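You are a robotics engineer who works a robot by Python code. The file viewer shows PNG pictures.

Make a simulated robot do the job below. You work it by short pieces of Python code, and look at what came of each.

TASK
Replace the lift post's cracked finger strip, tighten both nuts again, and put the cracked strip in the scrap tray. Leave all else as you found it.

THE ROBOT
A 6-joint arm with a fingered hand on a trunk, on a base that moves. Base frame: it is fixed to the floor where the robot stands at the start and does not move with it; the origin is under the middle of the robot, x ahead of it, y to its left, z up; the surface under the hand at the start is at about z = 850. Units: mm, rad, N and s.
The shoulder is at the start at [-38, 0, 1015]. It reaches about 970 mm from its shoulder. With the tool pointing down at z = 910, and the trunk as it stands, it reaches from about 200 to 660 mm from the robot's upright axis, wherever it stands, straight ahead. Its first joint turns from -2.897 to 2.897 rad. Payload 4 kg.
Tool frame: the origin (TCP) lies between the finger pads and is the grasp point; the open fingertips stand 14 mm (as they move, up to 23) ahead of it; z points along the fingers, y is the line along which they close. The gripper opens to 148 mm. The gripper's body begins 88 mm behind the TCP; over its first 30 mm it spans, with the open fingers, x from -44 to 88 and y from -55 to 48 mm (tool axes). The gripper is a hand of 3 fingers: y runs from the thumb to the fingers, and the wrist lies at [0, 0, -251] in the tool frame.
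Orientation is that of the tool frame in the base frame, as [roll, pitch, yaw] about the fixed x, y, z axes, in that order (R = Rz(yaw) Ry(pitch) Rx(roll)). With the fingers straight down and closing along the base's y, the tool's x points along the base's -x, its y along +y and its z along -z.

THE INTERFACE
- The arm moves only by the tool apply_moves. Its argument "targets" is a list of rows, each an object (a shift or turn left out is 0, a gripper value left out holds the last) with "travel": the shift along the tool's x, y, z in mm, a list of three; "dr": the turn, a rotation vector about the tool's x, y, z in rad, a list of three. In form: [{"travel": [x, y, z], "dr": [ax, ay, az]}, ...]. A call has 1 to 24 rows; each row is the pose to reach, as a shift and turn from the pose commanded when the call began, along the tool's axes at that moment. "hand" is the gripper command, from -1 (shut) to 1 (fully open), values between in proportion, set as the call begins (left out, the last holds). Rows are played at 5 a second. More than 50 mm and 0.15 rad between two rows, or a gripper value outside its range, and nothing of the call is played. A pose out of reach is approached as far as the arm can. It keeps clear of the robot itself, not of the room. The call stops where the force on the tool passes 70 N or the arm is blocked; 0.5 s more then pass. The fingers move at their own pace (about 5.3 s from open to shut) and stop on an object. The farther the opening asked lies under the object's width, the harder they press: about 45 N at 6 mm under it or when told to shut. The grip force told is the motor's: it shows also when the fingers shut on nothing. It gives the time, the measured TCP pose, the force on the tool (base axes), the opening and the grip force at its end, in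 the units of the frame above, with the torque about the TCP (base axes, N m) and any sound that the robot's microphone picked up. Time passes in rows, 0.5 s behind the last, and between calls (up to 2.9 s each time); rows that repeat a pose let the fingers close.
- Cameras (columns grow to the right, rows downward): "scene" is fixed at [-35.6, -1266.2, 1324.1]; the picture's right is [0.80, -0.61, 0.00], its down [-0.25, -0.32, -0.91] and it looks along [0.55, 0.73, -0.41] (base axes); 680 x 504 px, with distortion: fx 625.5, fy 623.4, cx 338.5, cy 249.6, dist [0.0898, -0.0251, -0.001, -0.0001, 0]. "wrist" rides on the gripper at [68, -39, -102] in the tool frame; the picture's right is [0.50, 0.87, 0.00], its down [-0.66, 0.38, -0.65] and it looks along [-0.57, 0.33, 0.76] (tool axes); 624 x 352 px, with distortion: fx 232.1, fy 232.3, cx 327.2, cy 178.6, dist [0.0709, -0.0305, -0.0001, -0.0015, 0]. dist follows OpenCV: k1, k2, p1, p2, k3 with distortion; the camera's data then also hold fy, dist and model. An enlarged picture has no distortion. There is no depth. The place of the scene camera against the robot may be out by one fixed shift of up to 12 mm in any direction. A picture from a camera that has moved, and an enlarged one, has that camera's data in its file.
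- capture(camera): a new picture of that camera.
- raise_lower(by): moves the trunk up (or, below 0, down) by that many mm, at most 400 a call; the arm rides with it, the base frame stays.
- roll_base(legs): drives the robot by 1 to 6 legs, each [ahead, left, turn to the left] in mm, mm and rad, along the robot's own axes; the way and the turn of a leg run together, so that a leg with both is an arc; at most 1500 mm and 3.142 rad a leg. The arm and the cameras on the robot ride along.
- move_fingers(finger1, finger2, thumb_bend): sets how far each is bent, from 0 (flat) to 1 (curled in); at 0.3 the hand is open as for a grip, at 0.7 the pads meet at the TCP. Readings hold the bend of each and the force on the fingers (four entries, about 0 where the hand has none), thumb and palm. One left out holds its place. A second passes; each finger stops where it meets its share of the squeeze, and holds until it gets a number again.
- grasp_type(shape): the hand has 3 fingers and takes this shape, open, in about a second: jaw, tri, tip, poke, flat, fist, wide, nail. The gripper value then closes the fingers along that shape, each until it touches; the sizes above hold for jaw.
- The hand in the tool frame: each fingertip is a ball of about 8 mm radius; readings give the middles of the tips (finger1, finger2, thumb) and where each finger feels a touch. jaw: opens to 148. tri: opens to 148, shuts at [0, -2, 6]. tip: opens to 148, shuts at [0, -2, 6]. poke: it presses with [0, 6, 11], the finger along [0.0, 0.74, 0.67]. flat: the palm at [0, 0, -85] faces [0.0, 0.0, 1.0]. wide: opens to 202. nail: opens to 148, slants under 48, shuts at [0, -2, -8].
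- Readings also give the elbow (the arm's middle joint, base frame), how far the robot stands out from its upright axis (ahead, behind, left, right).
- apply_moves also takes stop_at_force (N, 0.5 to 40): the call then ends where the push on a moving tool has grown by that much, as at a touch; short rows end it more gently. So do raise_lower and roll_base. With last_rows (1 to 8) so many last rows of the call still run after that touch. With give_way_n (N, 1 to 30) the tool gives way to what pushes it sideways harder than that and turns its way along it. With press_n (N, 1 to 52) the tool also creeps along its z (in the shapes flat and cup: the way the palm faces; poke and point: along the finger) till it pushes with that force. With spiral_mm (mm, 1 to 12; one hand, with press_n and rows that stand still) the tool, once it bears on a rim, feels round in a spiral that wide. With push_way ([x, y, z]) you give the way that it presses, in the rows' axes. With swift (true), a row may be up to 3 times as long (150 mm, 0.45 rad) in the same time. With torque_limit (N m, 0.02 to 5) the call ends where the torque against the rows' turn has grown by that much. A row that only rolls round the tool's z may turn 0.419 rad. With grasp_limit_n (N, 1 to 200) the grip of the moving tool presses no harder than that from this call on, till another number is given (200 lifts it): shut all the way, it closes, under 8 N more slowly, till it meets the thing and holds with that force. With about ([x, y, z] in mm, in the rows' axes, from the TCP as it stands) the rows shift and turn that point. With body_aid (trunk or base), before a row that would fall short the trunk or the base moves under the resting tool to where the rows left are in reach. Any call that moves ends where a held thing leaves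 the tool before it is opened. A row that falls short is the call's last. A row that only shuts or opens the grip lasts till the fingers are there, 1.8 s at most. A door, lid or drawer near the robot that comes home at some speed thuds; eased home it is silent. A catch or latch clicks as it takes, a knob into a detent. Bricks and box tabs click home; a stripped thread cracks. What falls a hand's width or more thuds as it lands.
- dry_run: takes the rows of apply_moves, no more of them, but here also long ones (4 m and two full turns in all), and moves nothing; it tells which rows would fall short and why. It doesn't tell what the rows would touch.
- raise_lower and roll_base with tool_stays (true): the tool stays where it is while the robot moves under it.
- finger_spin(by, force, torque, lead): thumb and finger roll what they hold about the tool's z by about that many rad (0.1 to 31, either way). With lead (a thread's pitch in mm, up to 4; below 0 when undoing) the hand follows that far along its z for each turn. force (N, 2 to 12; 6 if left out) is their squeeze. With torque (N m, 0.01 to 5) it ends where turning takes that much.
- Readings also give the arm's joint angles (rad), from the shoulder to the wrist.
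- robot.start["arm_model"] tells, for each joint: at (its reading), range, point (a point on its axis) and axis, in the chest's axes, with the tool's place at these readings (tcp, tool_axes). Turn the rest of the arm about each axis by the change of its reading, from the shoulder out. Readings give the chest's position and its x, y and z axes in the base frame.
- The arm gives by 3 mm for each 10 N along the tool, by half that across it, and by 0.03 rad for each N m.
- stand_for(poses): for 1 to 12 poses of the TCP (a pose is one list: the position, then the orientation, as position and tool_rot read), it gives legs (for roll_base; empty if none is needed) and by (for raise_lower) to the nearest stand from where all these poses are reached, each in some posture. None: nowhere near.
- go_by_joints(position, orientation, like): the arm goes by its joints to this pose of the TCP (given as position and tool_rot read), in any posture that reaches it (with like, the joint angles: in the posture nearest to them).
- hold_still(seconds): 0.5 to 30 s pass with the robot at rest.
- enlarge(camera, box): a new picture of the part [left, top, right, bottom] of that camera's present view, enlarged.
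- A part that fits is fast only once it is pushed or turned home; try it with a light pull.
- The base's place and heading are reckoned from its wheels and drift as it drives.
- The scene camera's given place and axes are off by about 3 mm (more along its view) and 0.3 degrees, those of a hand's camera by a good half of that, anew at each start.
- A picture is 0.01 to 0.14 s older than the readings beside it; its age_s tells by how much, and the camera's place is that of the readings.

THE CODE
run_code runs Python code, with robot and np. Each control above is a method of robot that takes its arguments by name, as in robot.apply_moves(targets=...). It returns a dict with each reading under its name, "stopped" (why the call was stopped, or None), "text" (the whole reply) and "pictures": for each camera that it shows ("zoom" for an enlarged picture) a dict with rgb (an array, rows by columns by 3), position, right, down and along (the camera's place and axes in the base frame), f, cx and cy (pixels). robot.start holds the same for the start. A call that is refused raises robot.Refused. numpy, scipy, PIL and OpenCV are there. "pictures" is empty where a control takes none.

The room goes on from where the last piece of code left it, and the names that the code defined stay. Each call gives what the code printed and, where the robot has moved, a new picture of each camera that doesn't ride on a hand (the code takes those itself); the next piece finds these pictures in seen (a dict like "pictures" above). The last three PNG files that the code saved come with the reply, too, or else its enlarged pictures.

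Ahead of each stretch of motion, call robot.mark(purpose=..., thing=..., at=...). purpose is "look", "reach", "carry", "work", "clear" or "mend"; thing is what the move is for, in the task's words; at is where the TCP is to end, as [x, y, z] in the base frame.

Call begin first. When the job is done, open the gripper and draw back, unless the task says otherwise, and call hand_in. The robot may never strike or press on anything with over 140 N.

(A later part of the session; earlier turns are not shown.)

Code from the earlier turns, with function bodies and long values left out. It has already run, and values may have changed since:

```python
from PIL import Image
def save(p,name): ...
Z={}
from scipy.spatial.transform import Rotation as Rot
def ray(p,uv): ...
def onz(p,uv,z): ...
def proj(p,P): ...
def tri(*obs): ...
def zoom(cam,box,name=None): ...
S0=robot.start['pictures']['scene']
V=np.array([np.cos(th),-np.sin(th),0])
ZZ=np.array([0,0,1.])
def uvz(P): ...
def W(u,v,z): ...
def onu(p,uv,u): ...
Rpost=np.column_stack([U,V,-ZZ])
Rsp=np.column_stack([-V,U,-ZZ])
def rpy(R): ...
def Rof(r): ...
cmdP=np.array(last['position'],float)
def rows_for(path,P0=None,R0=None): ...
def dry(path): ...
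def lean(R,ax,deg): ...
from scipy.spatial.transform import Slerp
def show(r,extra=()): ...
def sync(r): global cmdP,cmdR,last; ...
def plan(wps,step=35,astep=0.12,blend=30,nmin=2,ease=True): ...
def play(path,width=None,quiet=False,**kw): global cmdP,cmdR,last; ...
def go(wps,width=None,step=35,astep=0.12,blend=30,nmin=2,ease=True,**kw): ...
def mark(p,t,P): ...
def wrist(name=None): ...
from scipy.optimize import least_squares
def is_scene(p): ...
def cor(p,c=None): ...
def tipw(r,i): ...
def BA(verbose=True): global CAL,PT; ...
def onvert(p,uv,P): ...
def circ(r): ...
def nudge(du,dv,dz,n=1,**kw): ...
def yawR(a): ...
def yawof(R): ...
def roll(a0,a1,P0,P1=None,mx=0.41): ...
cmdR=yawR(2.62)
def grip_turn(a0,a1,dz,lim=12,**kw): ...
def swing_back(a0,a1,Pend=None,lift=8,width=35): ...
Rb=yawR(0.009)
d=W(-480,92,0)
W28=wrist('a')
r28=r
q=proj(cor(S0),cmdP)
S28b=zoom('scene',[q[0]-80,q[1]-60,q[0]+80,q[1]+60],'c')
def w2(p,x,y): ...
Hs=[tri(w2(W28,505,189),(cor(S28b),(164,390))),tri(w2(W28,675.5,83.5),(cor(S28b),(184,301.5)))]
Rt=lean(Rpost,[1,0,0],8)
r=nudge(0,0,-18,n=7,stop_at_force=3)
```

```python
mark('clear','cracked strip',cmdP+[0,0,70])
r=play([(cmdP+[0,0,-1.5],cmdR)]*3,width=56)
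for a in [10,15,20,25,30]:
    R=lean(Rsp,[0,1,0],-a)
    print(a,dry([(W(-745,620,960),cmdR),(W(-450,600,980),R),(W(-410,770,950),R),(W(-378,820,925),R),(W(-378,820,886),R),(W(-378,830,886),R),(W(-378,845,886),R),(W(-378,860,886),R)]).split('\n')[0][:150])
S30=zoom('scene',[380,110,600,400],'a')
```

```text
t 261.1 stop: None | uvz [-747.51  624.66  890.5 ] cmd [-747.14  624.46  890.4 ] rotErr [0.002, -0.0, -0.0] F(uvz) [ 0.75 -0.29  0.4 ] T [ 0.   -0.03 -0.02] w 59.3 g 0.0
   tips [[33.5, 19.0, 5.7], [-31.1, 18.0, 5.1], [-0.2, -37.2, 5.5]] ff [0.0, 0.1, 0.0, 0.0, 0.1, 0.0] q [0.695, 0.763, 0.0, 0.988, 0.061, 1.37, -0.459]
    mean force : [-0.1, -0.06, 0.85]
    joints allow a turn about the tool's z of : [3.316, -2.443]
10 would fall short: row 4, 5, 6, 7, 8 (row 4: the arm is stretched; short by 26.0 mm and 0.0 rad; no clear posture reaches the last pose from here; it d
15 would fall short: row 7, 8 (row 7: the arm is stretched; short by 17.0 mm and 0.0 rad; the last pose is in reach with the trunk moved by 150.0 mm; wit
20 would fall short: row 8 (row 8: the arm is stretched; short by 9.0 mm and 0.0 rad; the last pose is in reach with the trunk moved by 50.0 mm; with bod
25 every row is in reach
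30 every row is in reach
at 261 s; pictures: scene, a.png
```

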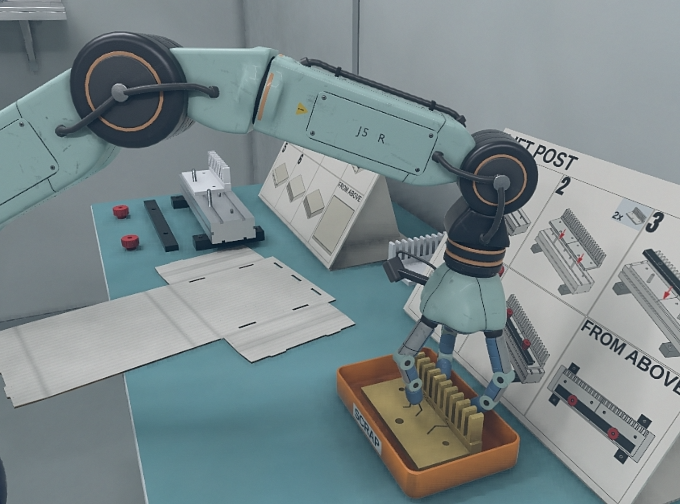

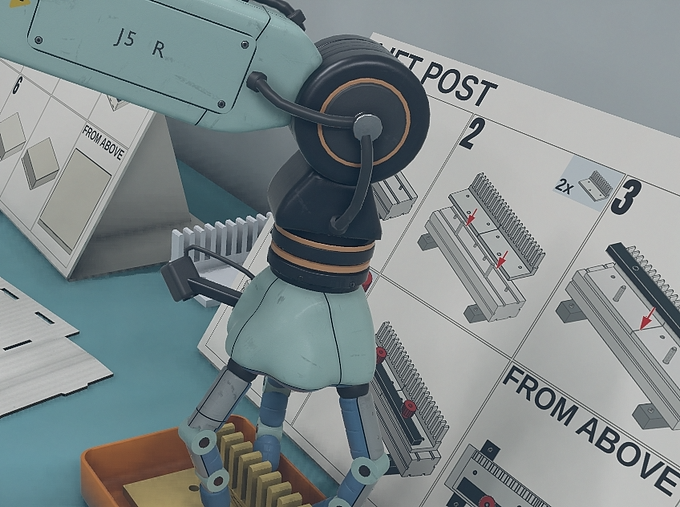

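```python
def rotW(ax,deg): return Rot.from_rotvec(np.radians(deg)*np.array(ax,float)).as_matrix()
Rg=rotW(V,4)@lean(Rsp,[0,1,0],-25); print(uvz(Rg[:,2]))
mark('reach','new strip',W(-378,818,886))
p=uvz(cmdP)
path=plan([(W(p[0],p[1]+2,965),cmdR),(W(-470,605,990),Rg),(W(-415,690,985),Rg),(W(-402,778,955),Rg)],step=42,astep=0.14,blend=[35,50,40]); print(len(path))
r=play(path); r31=r
W31=wrist('a'); S31=zoom('scene',[290,60,520,300],'b')
```

```text
[ 0.06  0.42 -0.9 ]
21
t 265.9 stop: None | uvz [-402.19  776.18  956.8 ] cmd [-402.  778.  955.] rotErr [-0.0019, 0.0012, -0.0006] F(uvz) [0.85 0.51 0.5 ] T [0.01 0.01 0.  ] w 56.5 g 0.0
   tips [[31.1, 17.5, 6.9], [-31.4, 18.3, 6.7], [-0.7, -36.4, 6.0]] ff [0.1, 0.0, 0.1, 0.0, 0.1, 0.0] q [0.157, 0.548, 0.0, 1.183, 0.072, 0.78, -1.494]
    joints allow a turn about the tool's z of : [4.363, -1.396]
at 266 s; pictures: scene, a.png, b.png
```

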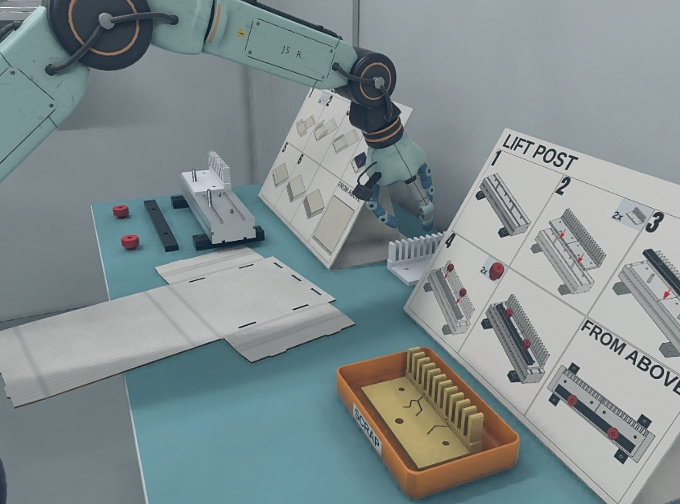

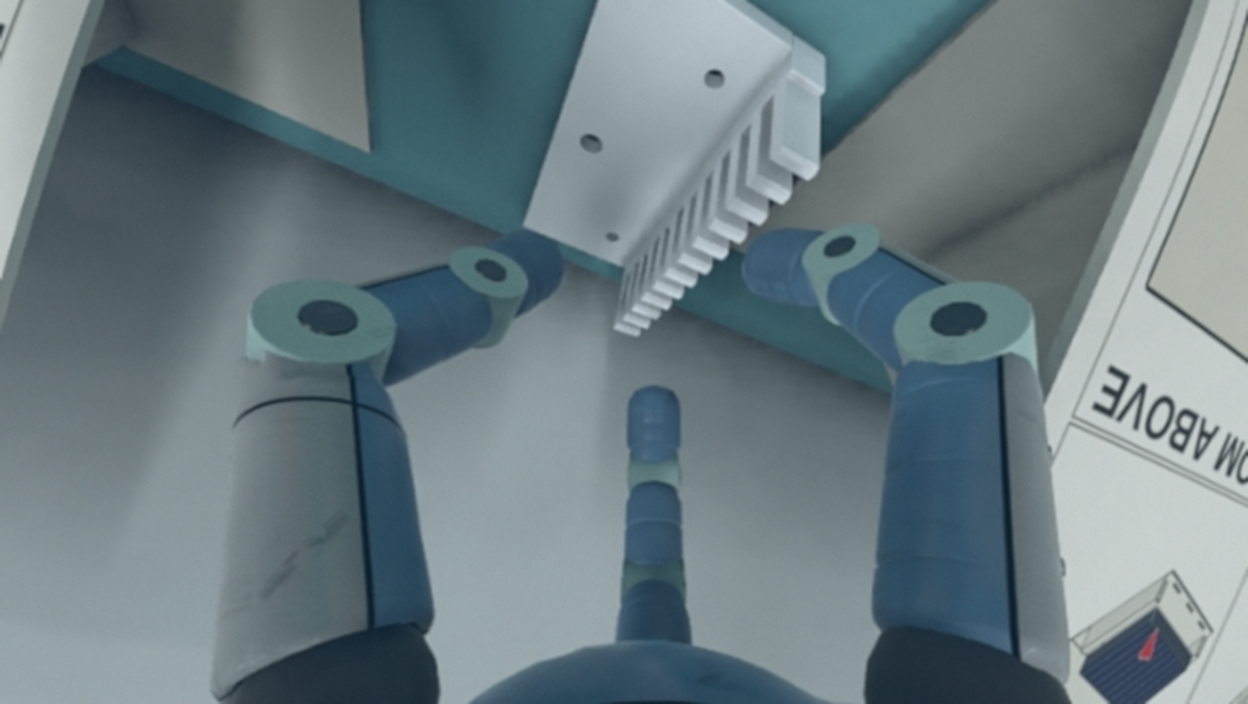

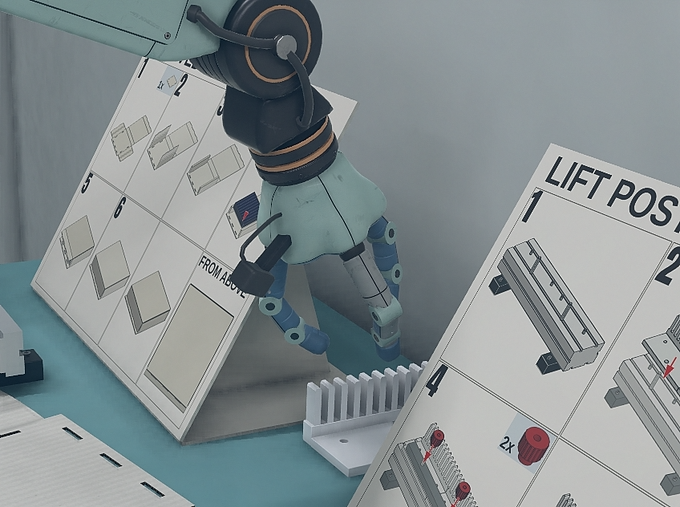

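```python
W31a=zoom('wrist',[250,10,430,175],'a')
for n,xy in dict(stud=(591,143),pinN=(714,78),pinF=(612.5,237),cornF=(524,226),wallN=(793,41),wallF=(623,267)).items(): print(n,uvz(onz(*w2(W31,*xy),857)))
for xy in [(768,158),(815,180),(614,328),(638,337)]: print('teeth',uvz(onz(*w2(W31,*xy),899)))
def onplane(p,uv,P0,n):
    o,d=ray(p,uv); return o+d*((P0-o)@n)/(d@n)
nb=W(0,-0.876,0.482)
for xy in [(1207,5),(1130,205),(1048,403)]: print('board',uvz(onplane(*w2(W31,*xy),W(0,650,850),nb)))
for xy in [(93,5),(2,280)]: print('board2',uvz(onplane(*w2(W31,*xy),W(0,702,850),nb)))
print('stand edge',[uvz(onz(*w2(W31,*xy),852)) for xy in [(995,2),(825,155)]])
```

```text
stud [-427.45  817.67  857.  ]
pinN [-399.52  767.27  857.  ]
pinF [-397.49  867.25  857.  ]
cornF [-440.33  889.21  857.  ]
wallN [-385.    744.26  857.  ]
wallF [-382.32  888.05  857.  ]
teeth [-384.76  753.25  899.  ]
teeth [-367.8   751.73  899.  ]
teeth [-381.1   884.65  899.  ]
teeth [-366.51  884.81  899.  ]
board [-337.83  676.83  898.77]
board [-339.5  697.6  936.5]
board [-340.    717.68  973.  ]
board2 [-515.    755.77  947.73]
board2 [-515.04  778.13  988.37]
stand edge [array([-341.99,  709.05,  852.  ]), array([-342.62,  772.61,  852.  ])]
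at 266 s; pictures: a.png
```

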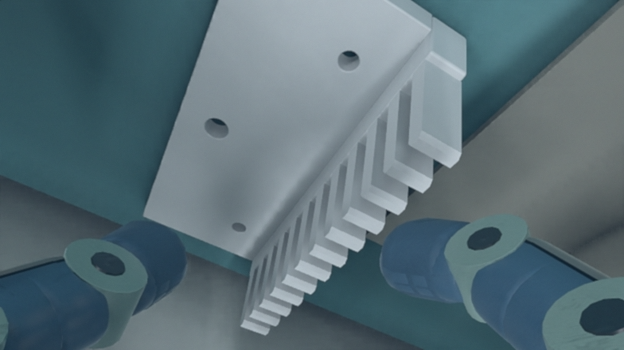

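```python
Rg=rotW(ZZ,np.degrees(0.018))@rotW(V,6)@lean(Rsp,[0,1,0],-25)
print(uvz(rotW(ZZ,np.degrees(0.018))@V))
sync(r)
r=go([(W(-377,808,934),Rg),(W(-375.7,814.5,886),Rg)],step=8,blend=[12],stop_at_force=3)
print([uvz(tipw(r,i)) for i in range(3)]); r32=r
W32=wrist('a'); S32=zoom('scene',[330,120,480,300],'b'); W32a=zoom('wrist',[220,20,440,230],'c')
```

```text
[0.02 1.   0.  ]
t 270.3 stop: None | uvz [-374.4   815.05  885.8 ] cmd [-375.7  814.5  886. ] rotErr [0.0, -0.003, -0.0021] F(uvz) [ 1.07  0.14 -0.5 ] T [0.01 0.04 0.  ] w 56.5 g 0.0
   tips [[31.1, 17.5, 6.9], [-31.4, 18.3, 6.7], [-0.7, -36.4, 6.0]] ff [0.0, 0.0, 0.1, 0.0, 0.1, 0.0] q [0.131, 0.747, 0.0, 1.019, 0.108, 0.738, -1.503]
    joints allow a turn about the tool's z of : [4.363, -1.396]
[array([-355.48,  789.46,  868.24]), array([-356.34,  845.96,  894.95]), array([-410.  ,  818.94,  876.92])]
at 270 s; pictures: scene, a.png, b.png, c.png
```

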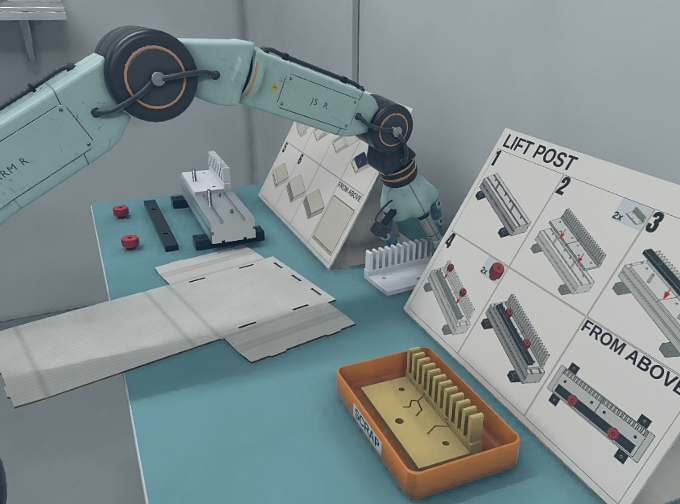

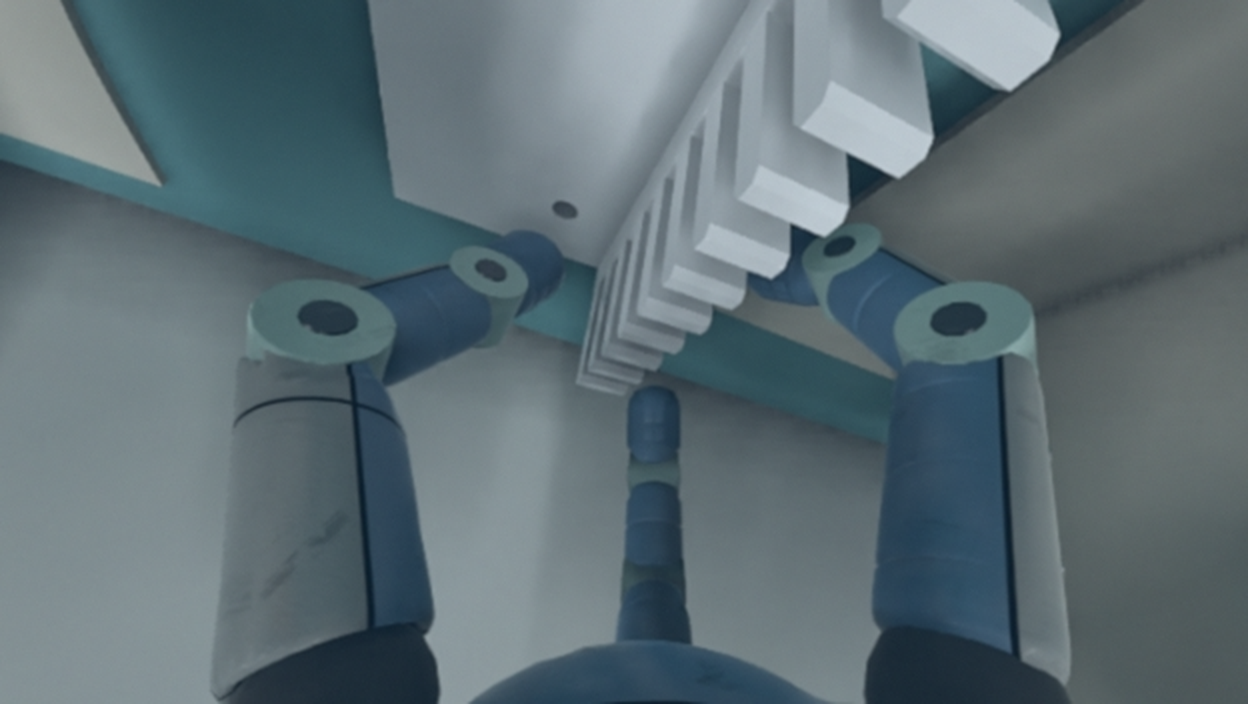

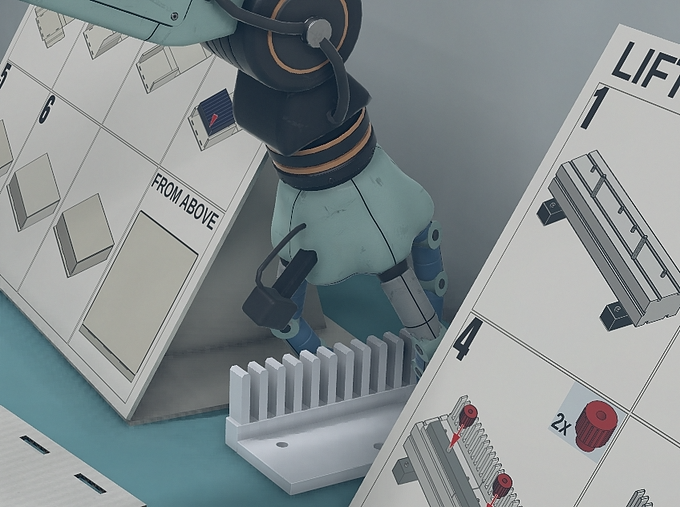

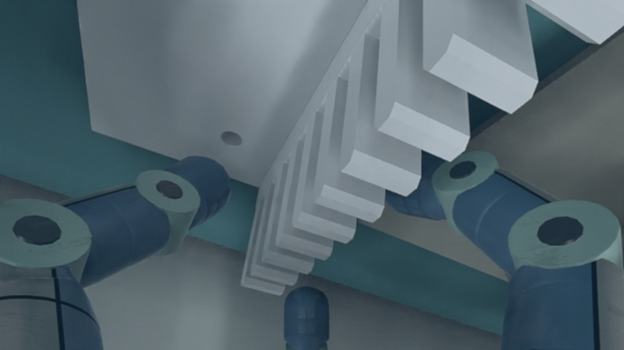

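```python
print(r['text'][-600:])
S32b=zoom('scene',[350,220,450,300],'a')
for n,xy in dict(pinF=(565,210),cornF=(395,196),wallF=(598,267)).items(): print(n,uvz(onz(*w2(W32,*xy),858)))
for xy in [(577,382),(626,393)]: print('teeth',uvz(onz(*w2(W32,*xy),900)))
for uv in [(282,444.5),(379,446),(292,483)]: print('scene',uvz(onz(cor(S32),uv,857)))
a=seen['scene']['rgb'].astype(int); b=S0['rgb'].astype(int)
Image.fromarray(np.clip(np.abs(a-b)*3,0,255).astype(np.uint8)).resize((1360,1008)).save('b.png')
```

```text
ripper_width: 56.5
grasp_force: 0.0
shape: tip
bend: [0.55, 0.55, 0.54]
finger forces: [0.0, 0.0, 0.1, 0.0, 0.1, 0.0]
fingertips: [[31.1, 17.5, 6.9], [-31.4, 18.3, 6.7], [-0.7, -36.4, 6.0]]
joint angles: [0.131, 0.747, 0.0, 1.019, 0.108, 0.738, -1.503]
elbow: [258.8, -516.9, 1207.5]
joints allow a turn about the tool's z of: [4.363, -1.396]
trunk travel left (down, up): [-165.0, 152.0]
robot x, y, heading: [-24.5, -485.1, 0.002]
stands out: [776.0, 314.0, 363.0, 260.0]
chest position: [-94.2, -482.8, 1020.9]
chest axes: [[0.9816, 0.0027, -0.1907], [-0.0027, 1.0, 0.0], [0.1907, 0.0005, 0.9816]]
pinF [-407.14  816.8   858.  ]
cornF [-449.12  841.02  858.  ]
wallF [-389.67  836.35  858.  ]
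teeth [-390.08  832.22  900.  ]
teeth [-375.76  829.89  900.  ]
scene [-412.19  713.3   857.  ]
scene [-436.33  764.91  857.  ]
scene [-457.7   696.17  857.  ]
at 270 s; pictures: a.png, b.png
```

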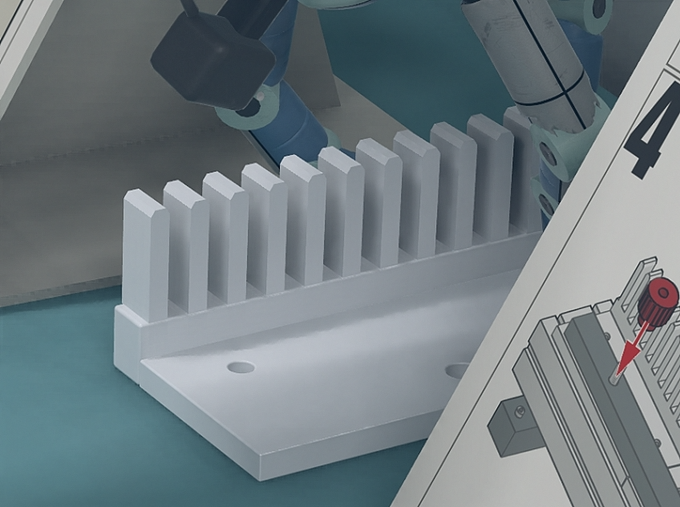

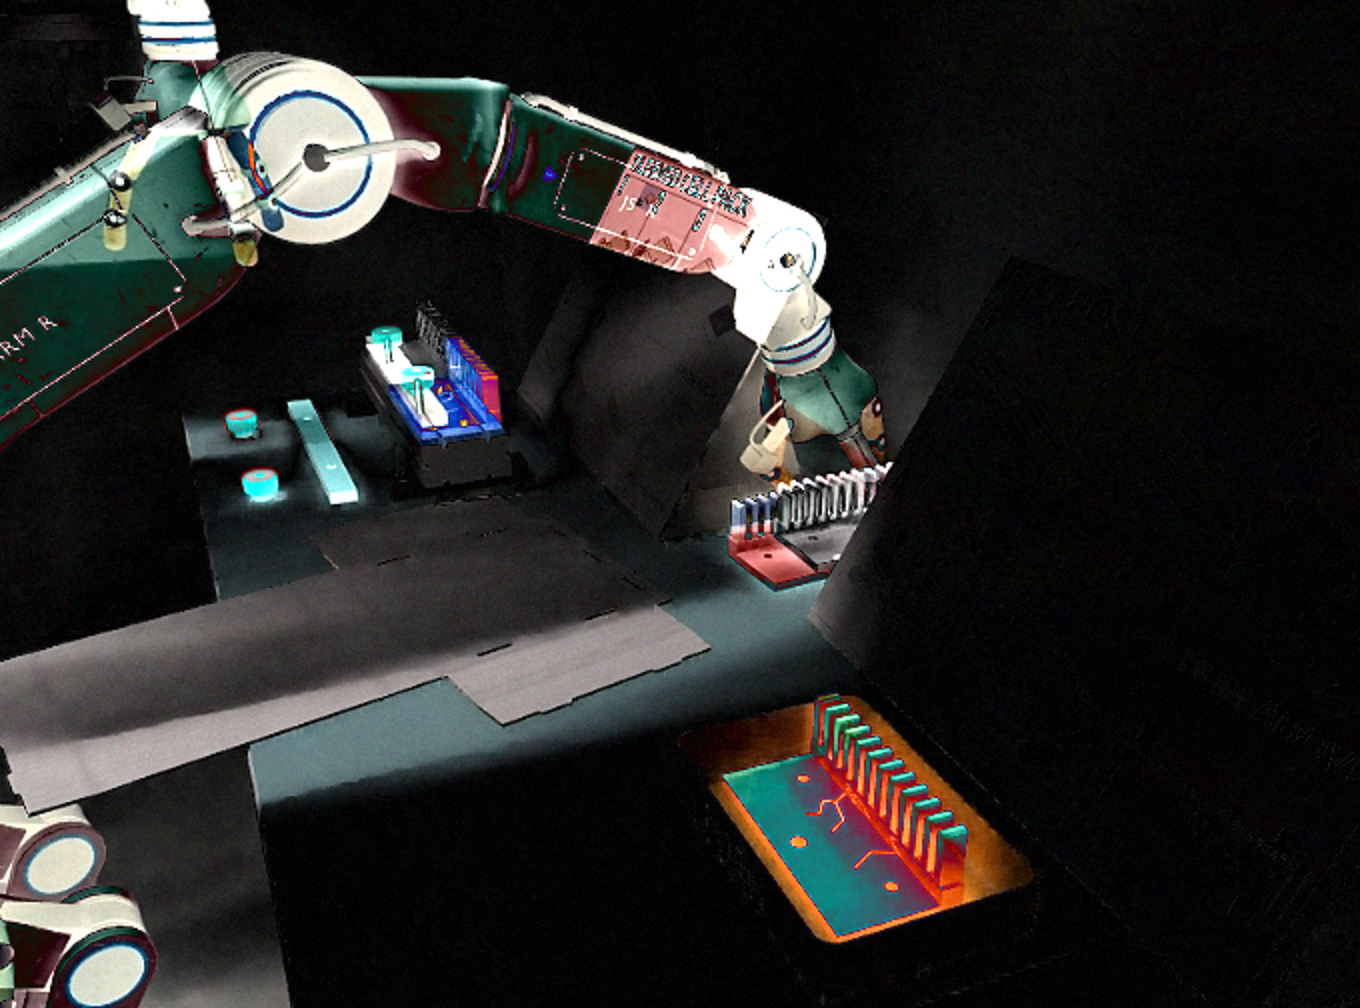

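```python
Rg=rotW(ZZ,np.degrees(0.08))@rotW(V,6)@lean(Rsp,[0,1,0],-25)
G=W(-389.3,761.3,886.5)
mark('reach','new strip',G)
r=go([(G,Rg)],step=8,stop_at_force=3); r33=r
print([uvz(tipw(r,i)) for i in range(3)])
W33=wrist('a'); S33=zoom('scene',[330,180,460,300],'b')
```

```text
t 273.1 stop: None | uvz [-390.02  763.5   884.9 ] cmd [-389.3  761.3  886.5] rotErr [0.0003, -0.007, 0.0065] F(uvz) [ 0.68 -0.17 -1.1 ] T [ 0.03  0.03 -0.01] w 56.5 g 0.1
   tips [[31.1, 17.5, 6.9], [-31.4, 18.3, 6.7], [-0.7, -36.4, 6.0]] ff [0.1, 0.1, 0.0, 0.0, 0.1, 0.1] q [0.155, 0.585, 0.0, 1.339, 0.202, 0.588, -1.66]
    joints allow a turn about the tool's z of : [4.538, -1.222]
[array([-372.44,  736.99,  867.33]), array([-370.36,  793.38,  894.21]), array([-425.33,  769.33,  875.91])]
at 273 s; pictures: scene, a.png, b.png
```

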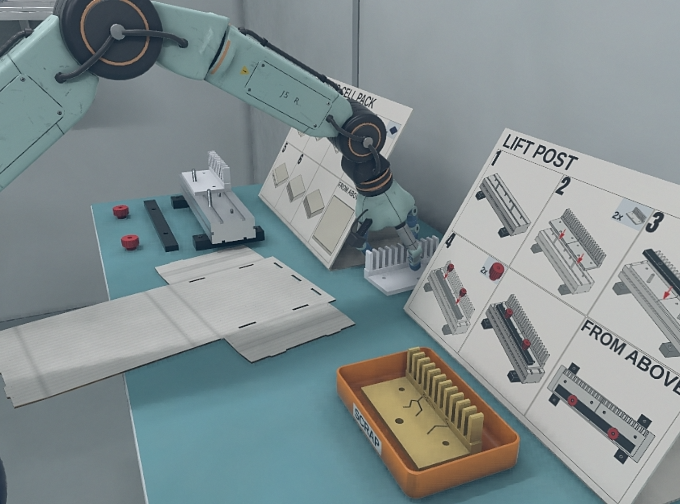

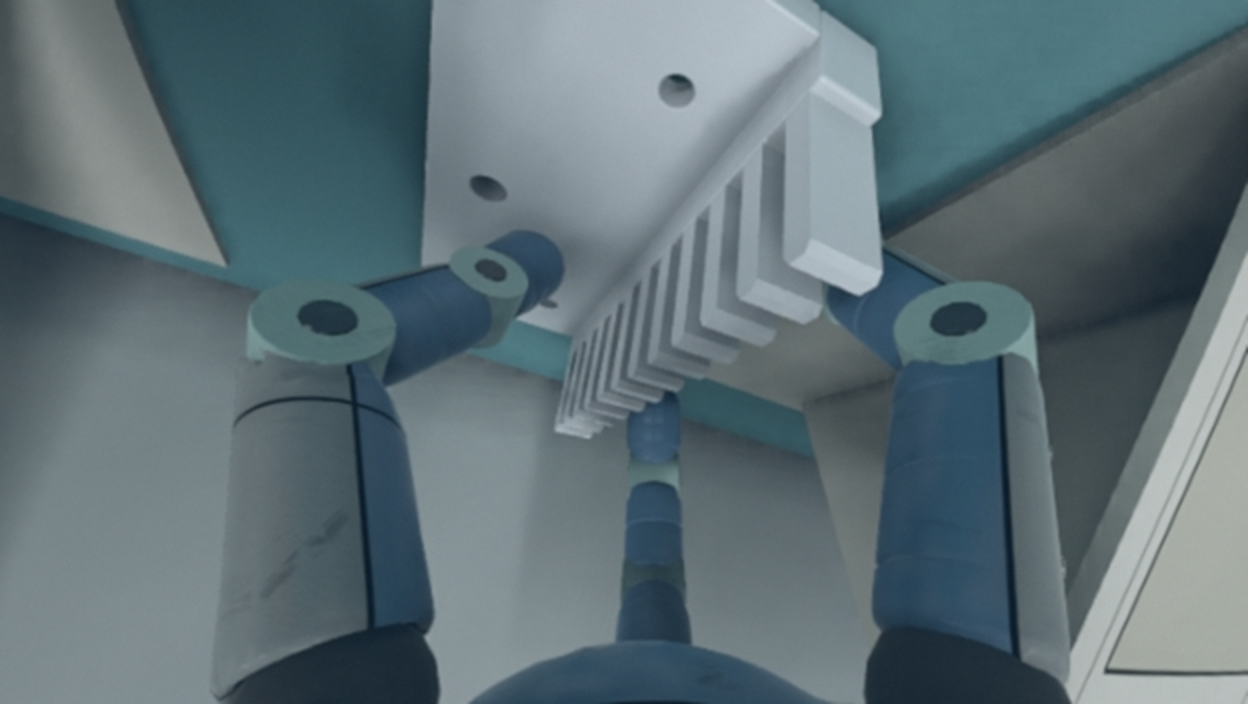

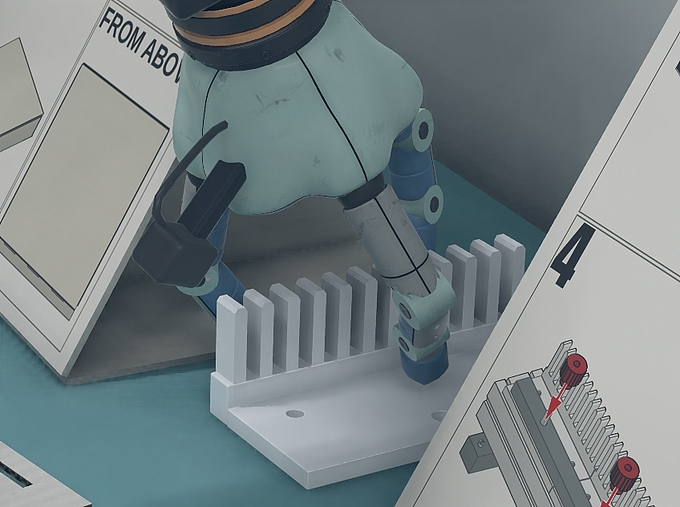

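```python
st=onz(*w2(W33,488,187.5),858); pn=onz(*w2(W33,676.5,90),858)
print(uvz(st),uvz(pn),np.linalg.norm(st-pn))
r=play([(cmdP+W(1,-1.2,2),cmdR)]*6,width=0,grasp_limit_n=11); r34=r
print([uvz(tipw(r,i)) for i in range(3)])
S34=zoom('scene',[330,180,460,300],'a')
if 15<r['gripper_width']<27:
    mark('carry','new strip',W(-105,550,948))
    r=play([(cmdP+W(-2*k,-k,5*k),cmdR) for k in (0.5,1.5,3,4.2,5)],stop_at_force=6); r35=r
W35=wrist('b'); S35=zoom('scene',[330,180,460,300],'c')
```

```text
[-440.03  767.81  858.  ] [-414.88  716.02  858.  ] 57.57789706767652
t 274.8 stop: None | uvz [-387.02  761.09  886.  ] cmd [-388.3  760.1  888.5] rotErr [0.0018, -0.0069, 0.0056] F(uvz) [-0.34 -0.12  0.7 ] T [-0.01 -0.03  0.04] w 18.9 g 0.7
   tips [[16.5, 10.0, 4.9], [-14.1, 10.1, 6.6], [-0.6, -16.9, 5.3]] ff [0.1, 1.6, 0.1, 0.0, 1.6, 0.1] q [0.152, 0.581, 0.0, 1.344, 0.199, 0.588, -1.655]
    mean force : [0.4, 0.85, 0.1]
    touch : [None, [-14.1, 3.7, 6.2], [1.4, -11.1, 6.0]]
    joints allow a turn about the tool's z of : [4.538, -1.222]
[array([-376.85,  747.49,  875.62]), array([-375.86,  775.88,  887.14]), array([-403.1 ,  765.11,  879.71])]
t 276.5 stop: None | uvz [-397.61  756.35  912.2 ] cmd [-398.3  755.1  913.5] rotErr [-0.0035, -0.0051, -0.0015] F(uvz) [-0.29 -0.34 -1.3 ] T [-0.02  0.06 -0.03] w 15.6 g 10.8
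   tips [[9.0, 7.4, 3.3], [-5.8, 6.4, 3.8], [-0.5, -18.0, 6.6]] ff [5.3, 7.7, 0.1, 0.0, 14.9, 0.0] q [0.173, 0.536, 0.0, 1.347, 0.215, 0.637, -1.686]
    touch : [[9.5, 1.7, 6.9], [-5.5, 1.4, 4.6], [-0.3, -12.5, 6.3]]
    joints allow a turn about the tool's z of : [4.712, -1.222]
at 276 s; pictures: scene, a.png, b.png, c.png
```

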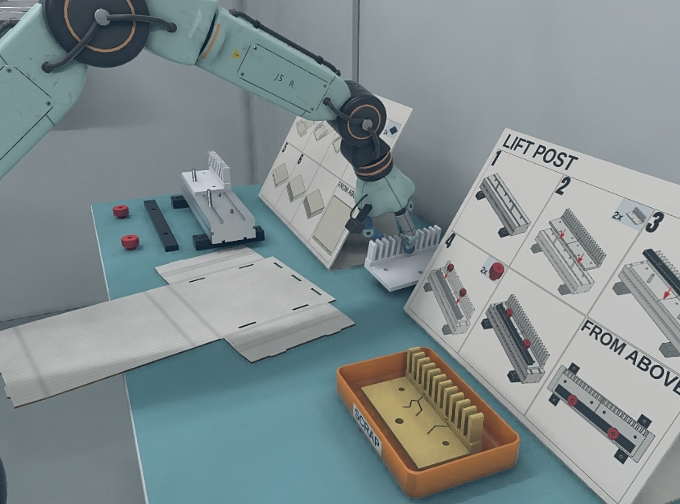

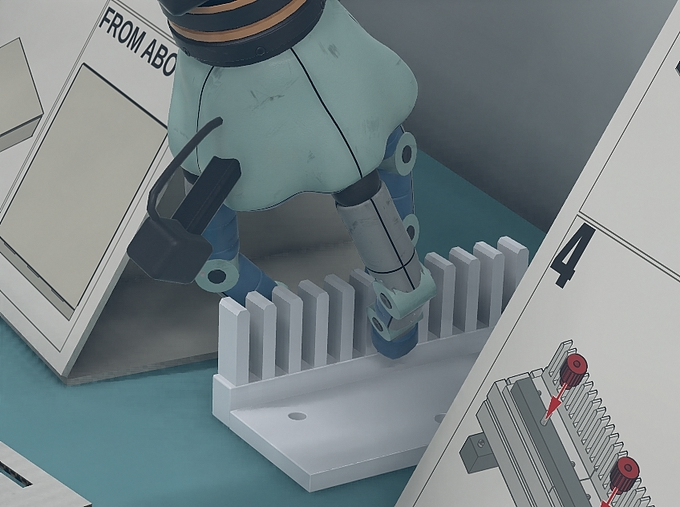

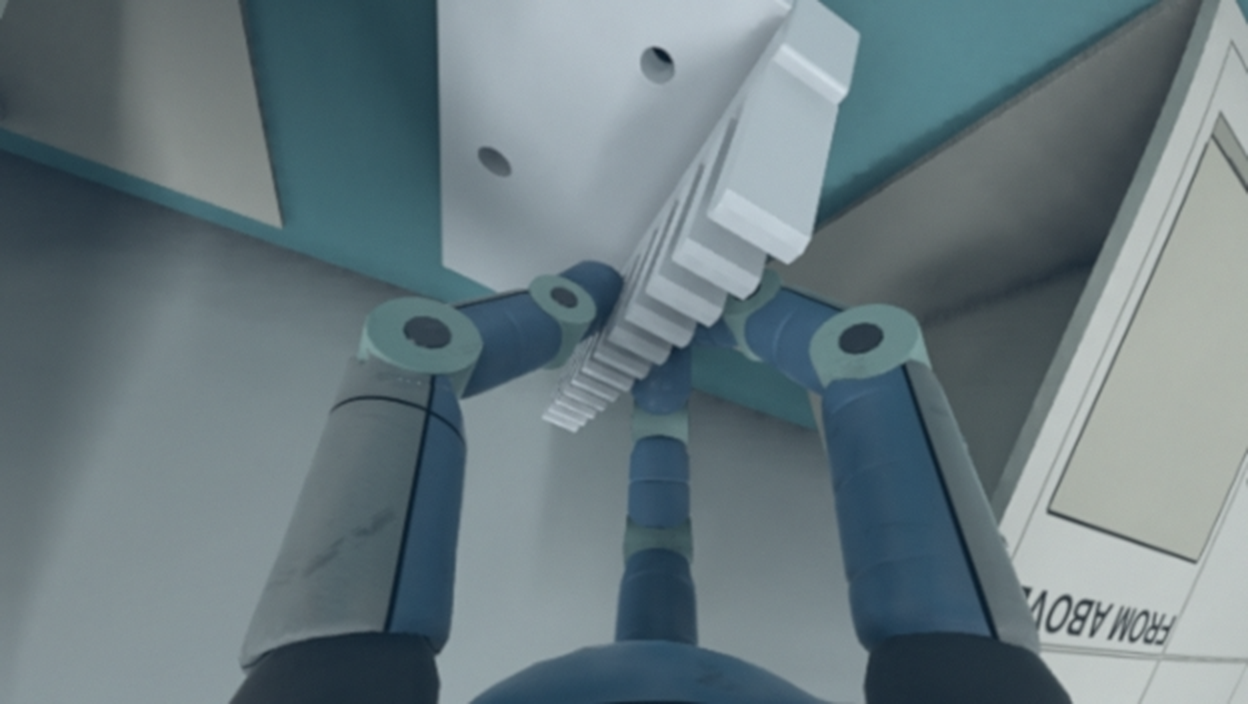

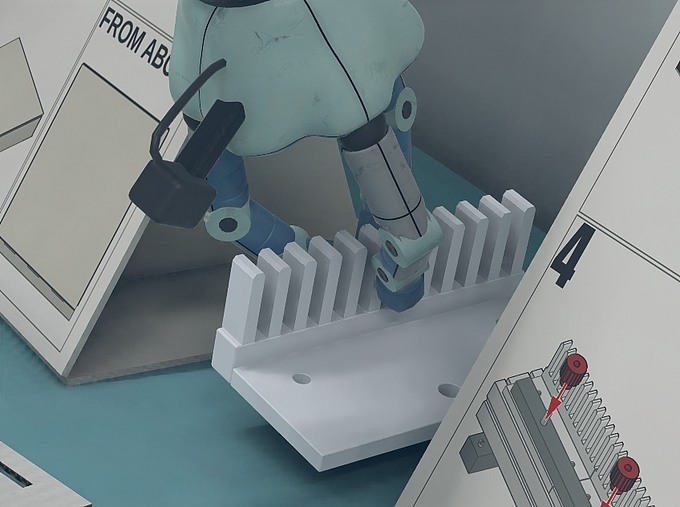

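```python
W35a=zoom('wrist',[200,0,440,135],'a'); W35b=zoom('wrist',[200,85,440,220],'b')
# calibrate the strip model from the picture where it lay flat
def stripframe(stud,yaw,Rbase): 
    R=rotW(ZZ,np.degrees(yaw))@Rbase; return stud,R
o,Rs=stripframe(st,0.078,Rsp)
for n,xy,z in [('pinN',(676.5,90),858),('wallN',(818,35),858),('pinF',(548,303),858),('cornF',(421,266),858),('wallF',(571,336),858)]: print(n,Rs.T@(onz(*w2(W33,*xy),z)-o))
for n,xy,x in [('tN_in',(810,236),68.2),('tN_out',(882,270),68.2),('sp_in',(819,73),71),('sp_out',(881,113),71),('bot_out',(878,50),71),('tF_in',(556,430),-65),('tF_out',(589,438),-65)]:
    print(n,Rs.T@(onplane(*w2(W33,*xy),o+Rs[:,0]*x,Rs[:,0])-o))
```

```text
pinN [49.68 29.11  0.  ]
wallN [70.5  44.99  0.  ]
pinF [-49.95  28.59   0.  ]
cornF [-53.52 -14.9    0.  ]
wallF [-71.72  44.2    0.  ]
tN_in [ 68.2   45.1  -40.22]
tN_out [ 68.2   59.14 -40.22]
sp_in [ 71.    44.55 -10.34]
sp_out [ 71.    58.32 -10.29]
bot_out [71.   59.03  6.42]
tF_in [-65.    44.83 -42.64]
tF_out [-65.    58.12 -42.85]
at 276 s; pictures: a.png, b.png
```

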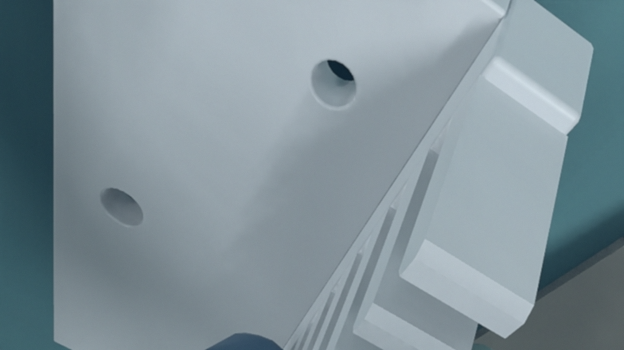

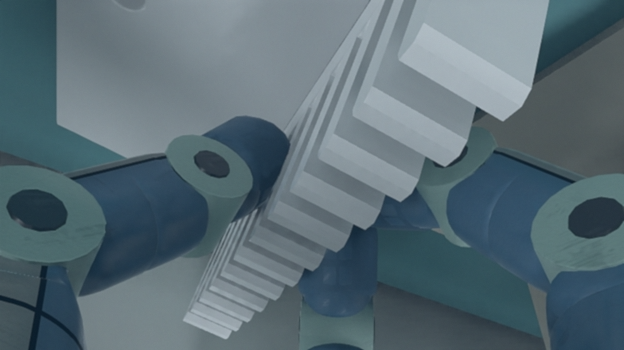

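```python
SM=dict(stud=(0,0,0),pinN=(49.7,29,0),pinF=(-49.7,29,0),wallN=(71,44.8,0),cornF=(-71,-14.8,0),cornN=(71,-14.8,0),tN_in=(68.2,45.0,-40.3),tN_out=(68.2,58.9,-40.3),
        sp_in=(71,44.8,-10.3),sp_out=(71,58.6,-10.3),bot_out=(71,58.8,6.6),tF_in=(-65,44.8,-42.7),tF_out=(-65,58.3,-42.7))
def fitpose(obs,o0,R0,M=None):
    M=SM if M is None else M
    def res(x):
        R=R0@Rot.from_rotvec(x[3:]).as_matrix(); out=[]
        for n,p,uv in obs:
            P=x[:3]+R@np.array(M[n] if isinstance(n,str) else n,float); d=(P-p['position'])@p['along']; out+=list((proj(p,P)-uv)*d/p['f'])
        return np.array(out)
    s=least_squares(res,np.r_[o0,0,0,0],x_scale=[1,1,1,.01,.01,.01])
    print('res',np.round(np.linalg.norm(s.fun.reshape(-1,2),axis=1),2))
    return s.x[:3],R0@Rot.from_rotvec(s.x[3:]).as_matrix()
a_,b_=cor(W35a),cor(W35b)
o35,R35=fitpose([('stud',a_,(122,207)),('pinN',a_,(333.5,83.5)),('wallN',a_,(503,17)),('cornF',b_,(57,124)),('tN_in',a_,(425,239)),('tN_out',a_,(534,305)),('sp_in',a_,(494,55)),('sp_out',a_,(579,118)),('bot_out',a_,(593,47)),('tF_in',b_,(183,320)),('tF_out',b_,(226,339))],o,Rs)
Pt,Rt_=np.array(r35['position']),Rof(r35)
hO,hR=Rt_.T@(o35-Pt),Rt_.T@R35
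print(uvz(o35),np.degrees(Rot.from_matrix(Rs.T@R35).as_rotvec()),hO,np.degrees(Rot.from_matrix(hR).as_rotvec()))
print('tips in strip',[R35.T@(tipw(r35,i)-o35) for i in range(3)])
Rpl=Rb@hR.T; Ppl=W(-105.1,498.3,919.2)-Rpl@hO; print(uvz(Ppl),uvz(Rpl[:,2]),uvz(Ppl+Rpl@[68,-39,-102]),uvz(Ppl+Rpl@[0,0,-251]))
```

```text
res [0.14 0.17 0.58 0.14 0.08 0.18 0.39 0.15 0.24 0.19 0.15]
[-448.76  765.4   874.78] [-11.06   0.82  -4.01] [  9.2  -55.43  30.68] [-5.65 26.28 -2.54]
tips in strip [array([  7.77,  65.34, -19.17]), array([ -5.64,  63.99, -25.38]), array([ -0.54,  39.54, -22.6 ])]
[-103.98  556.45  945.94] [-0.44 -0.11 -0.89] [   4.55  530.76 1010.04] [   6.14  583.8  1169.83]
at 276 s; pictures: none, as the robot has not moved
```

```python
def between(Ra,Rb_,t): return Slerp([0,1],Rot.from_matrix([Ra,Rb_]))(t).as_matrix()
path=plan([(W(-403,705,962),cmdR),(W(-418,645,1002),between(cmdR,Rpl,0.4)),(W(-442,612,1018),Rpl)],step=20,astep=0.12,blend=[25,25]); print(len(path),dry(path).split('\n')[0])
r=play(path); r36=r
W36=wrist('a'); S36=zoom('scene',[250,130,400,270],'b')
```

```text
21 every row is in reach
t 281.0 stop: None | uvz [-441.73  611.75 1017.4 ] cmd [-442.  612. 1018.] rotErr [-0.0058, -0.0002, -0.0026] F(uvz) [-0.07  0.53 -1.8 ] T [-0.04 -0.03 -0.01] w 15.3 g 11.3
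   tips [[10.1, 5.7, 3.9], [-7.2, 6.4, 4.6], [-0.5, -18.0, 6.6]] ff [6.4, 7.8, 0.0, 0.0, 16.2, 0.0] q [-0.003, 0.461, 0.0, 1.168, -0.412, 1.553, 0.361]
    touch : [[9.6, 1.2, 6.3], [-6.8, 1.6, 3.1], [0.6, -12.7, 6.1]]
    joints allow a turn about the tool's z of : [2.618, -3.316]
at 281 s; pictures: scene, a.png, b.png
```

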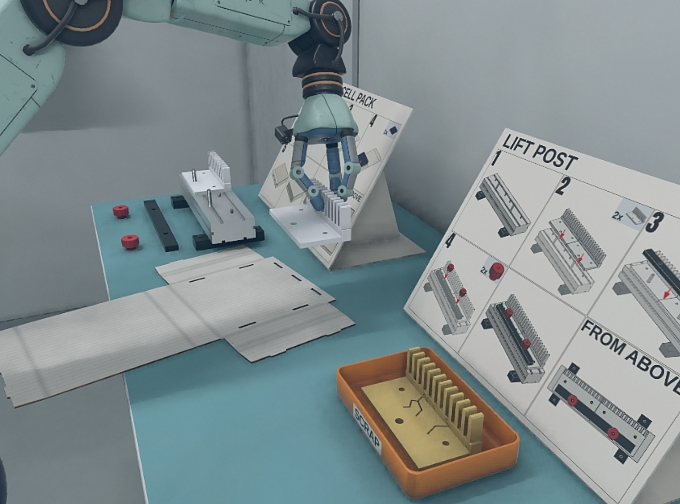

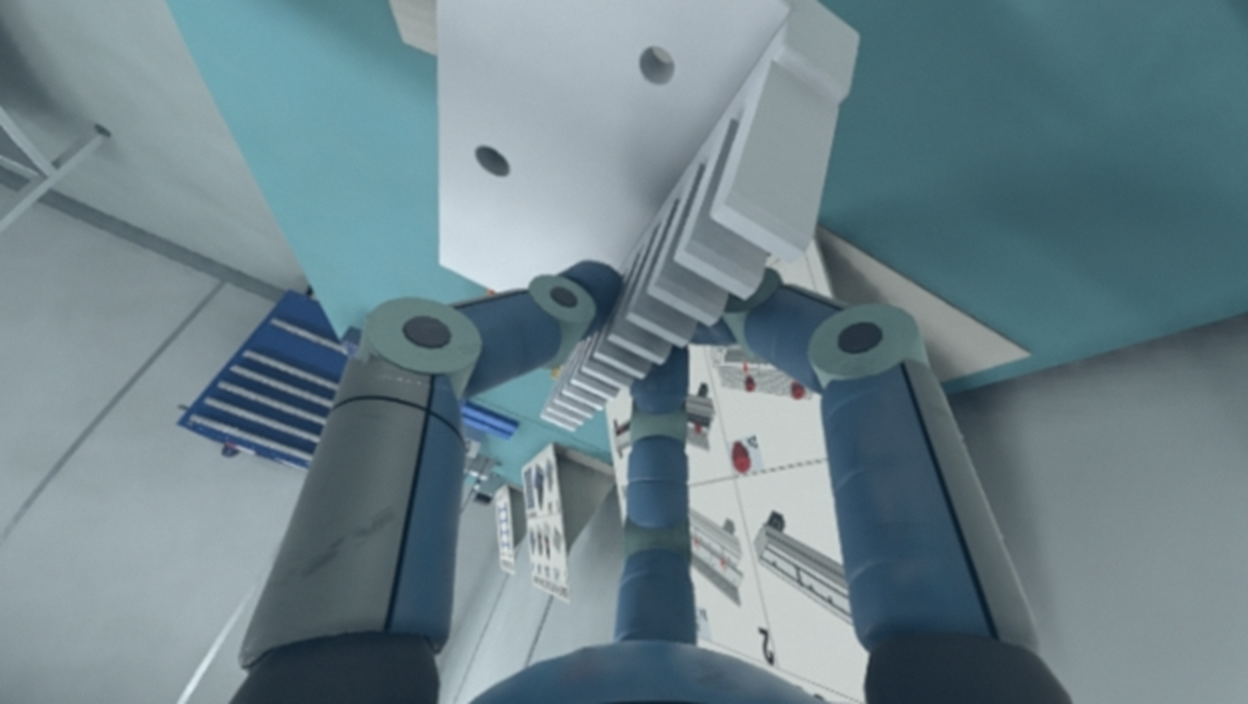

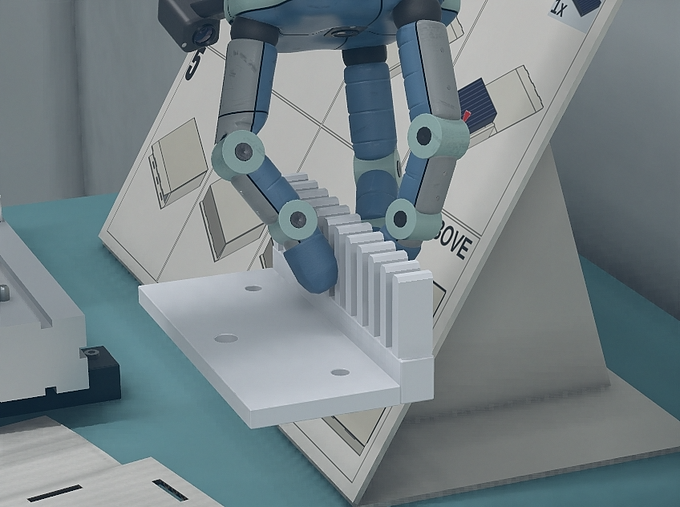

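```python
d=rotW(ZZ,-np.degrees(0.002))@W(332,-61,0)
r=robot.roll_base(legs=[[float(d[0]),float(d[1]),0.0]]); sync(r); show(r); r37=r; print(r['robot x, y, heading'])
W37=wrist('a'); S37=zoom('scene',[160,120,290,240],'b')
```

```text
t 284.6 stop: None | uvz [-111.11  551.09 1016.3 ] cmd [-111.11  551.09 1016.3 ] rotErr [0.0, 0.0, 0.0] F(uvz) [-0.12  0.34 -2.1 ] T [0.01 0.04 0.  ] w 15.3 g 11.2
   tips [[10.1, 5.7, 3.9], [-7.2, 6.4, 4.6], [-0.5, -18.0, 6.6]] ff [6.4, 7.9, 0.0, 0.0, 16.3, 0.1] q [-0.003, 0.464, 0.0, 1.164, -0.41, 1.559, 0.368]
    touch : [[9.9, 1.7, 7.3], [-7.5, 1.2, 4.7], [0.4, -13.4, 6.6]]
[-4.4, -149.6, 0.006]
at 285 s; pictures: scene, a.png, b.png
```

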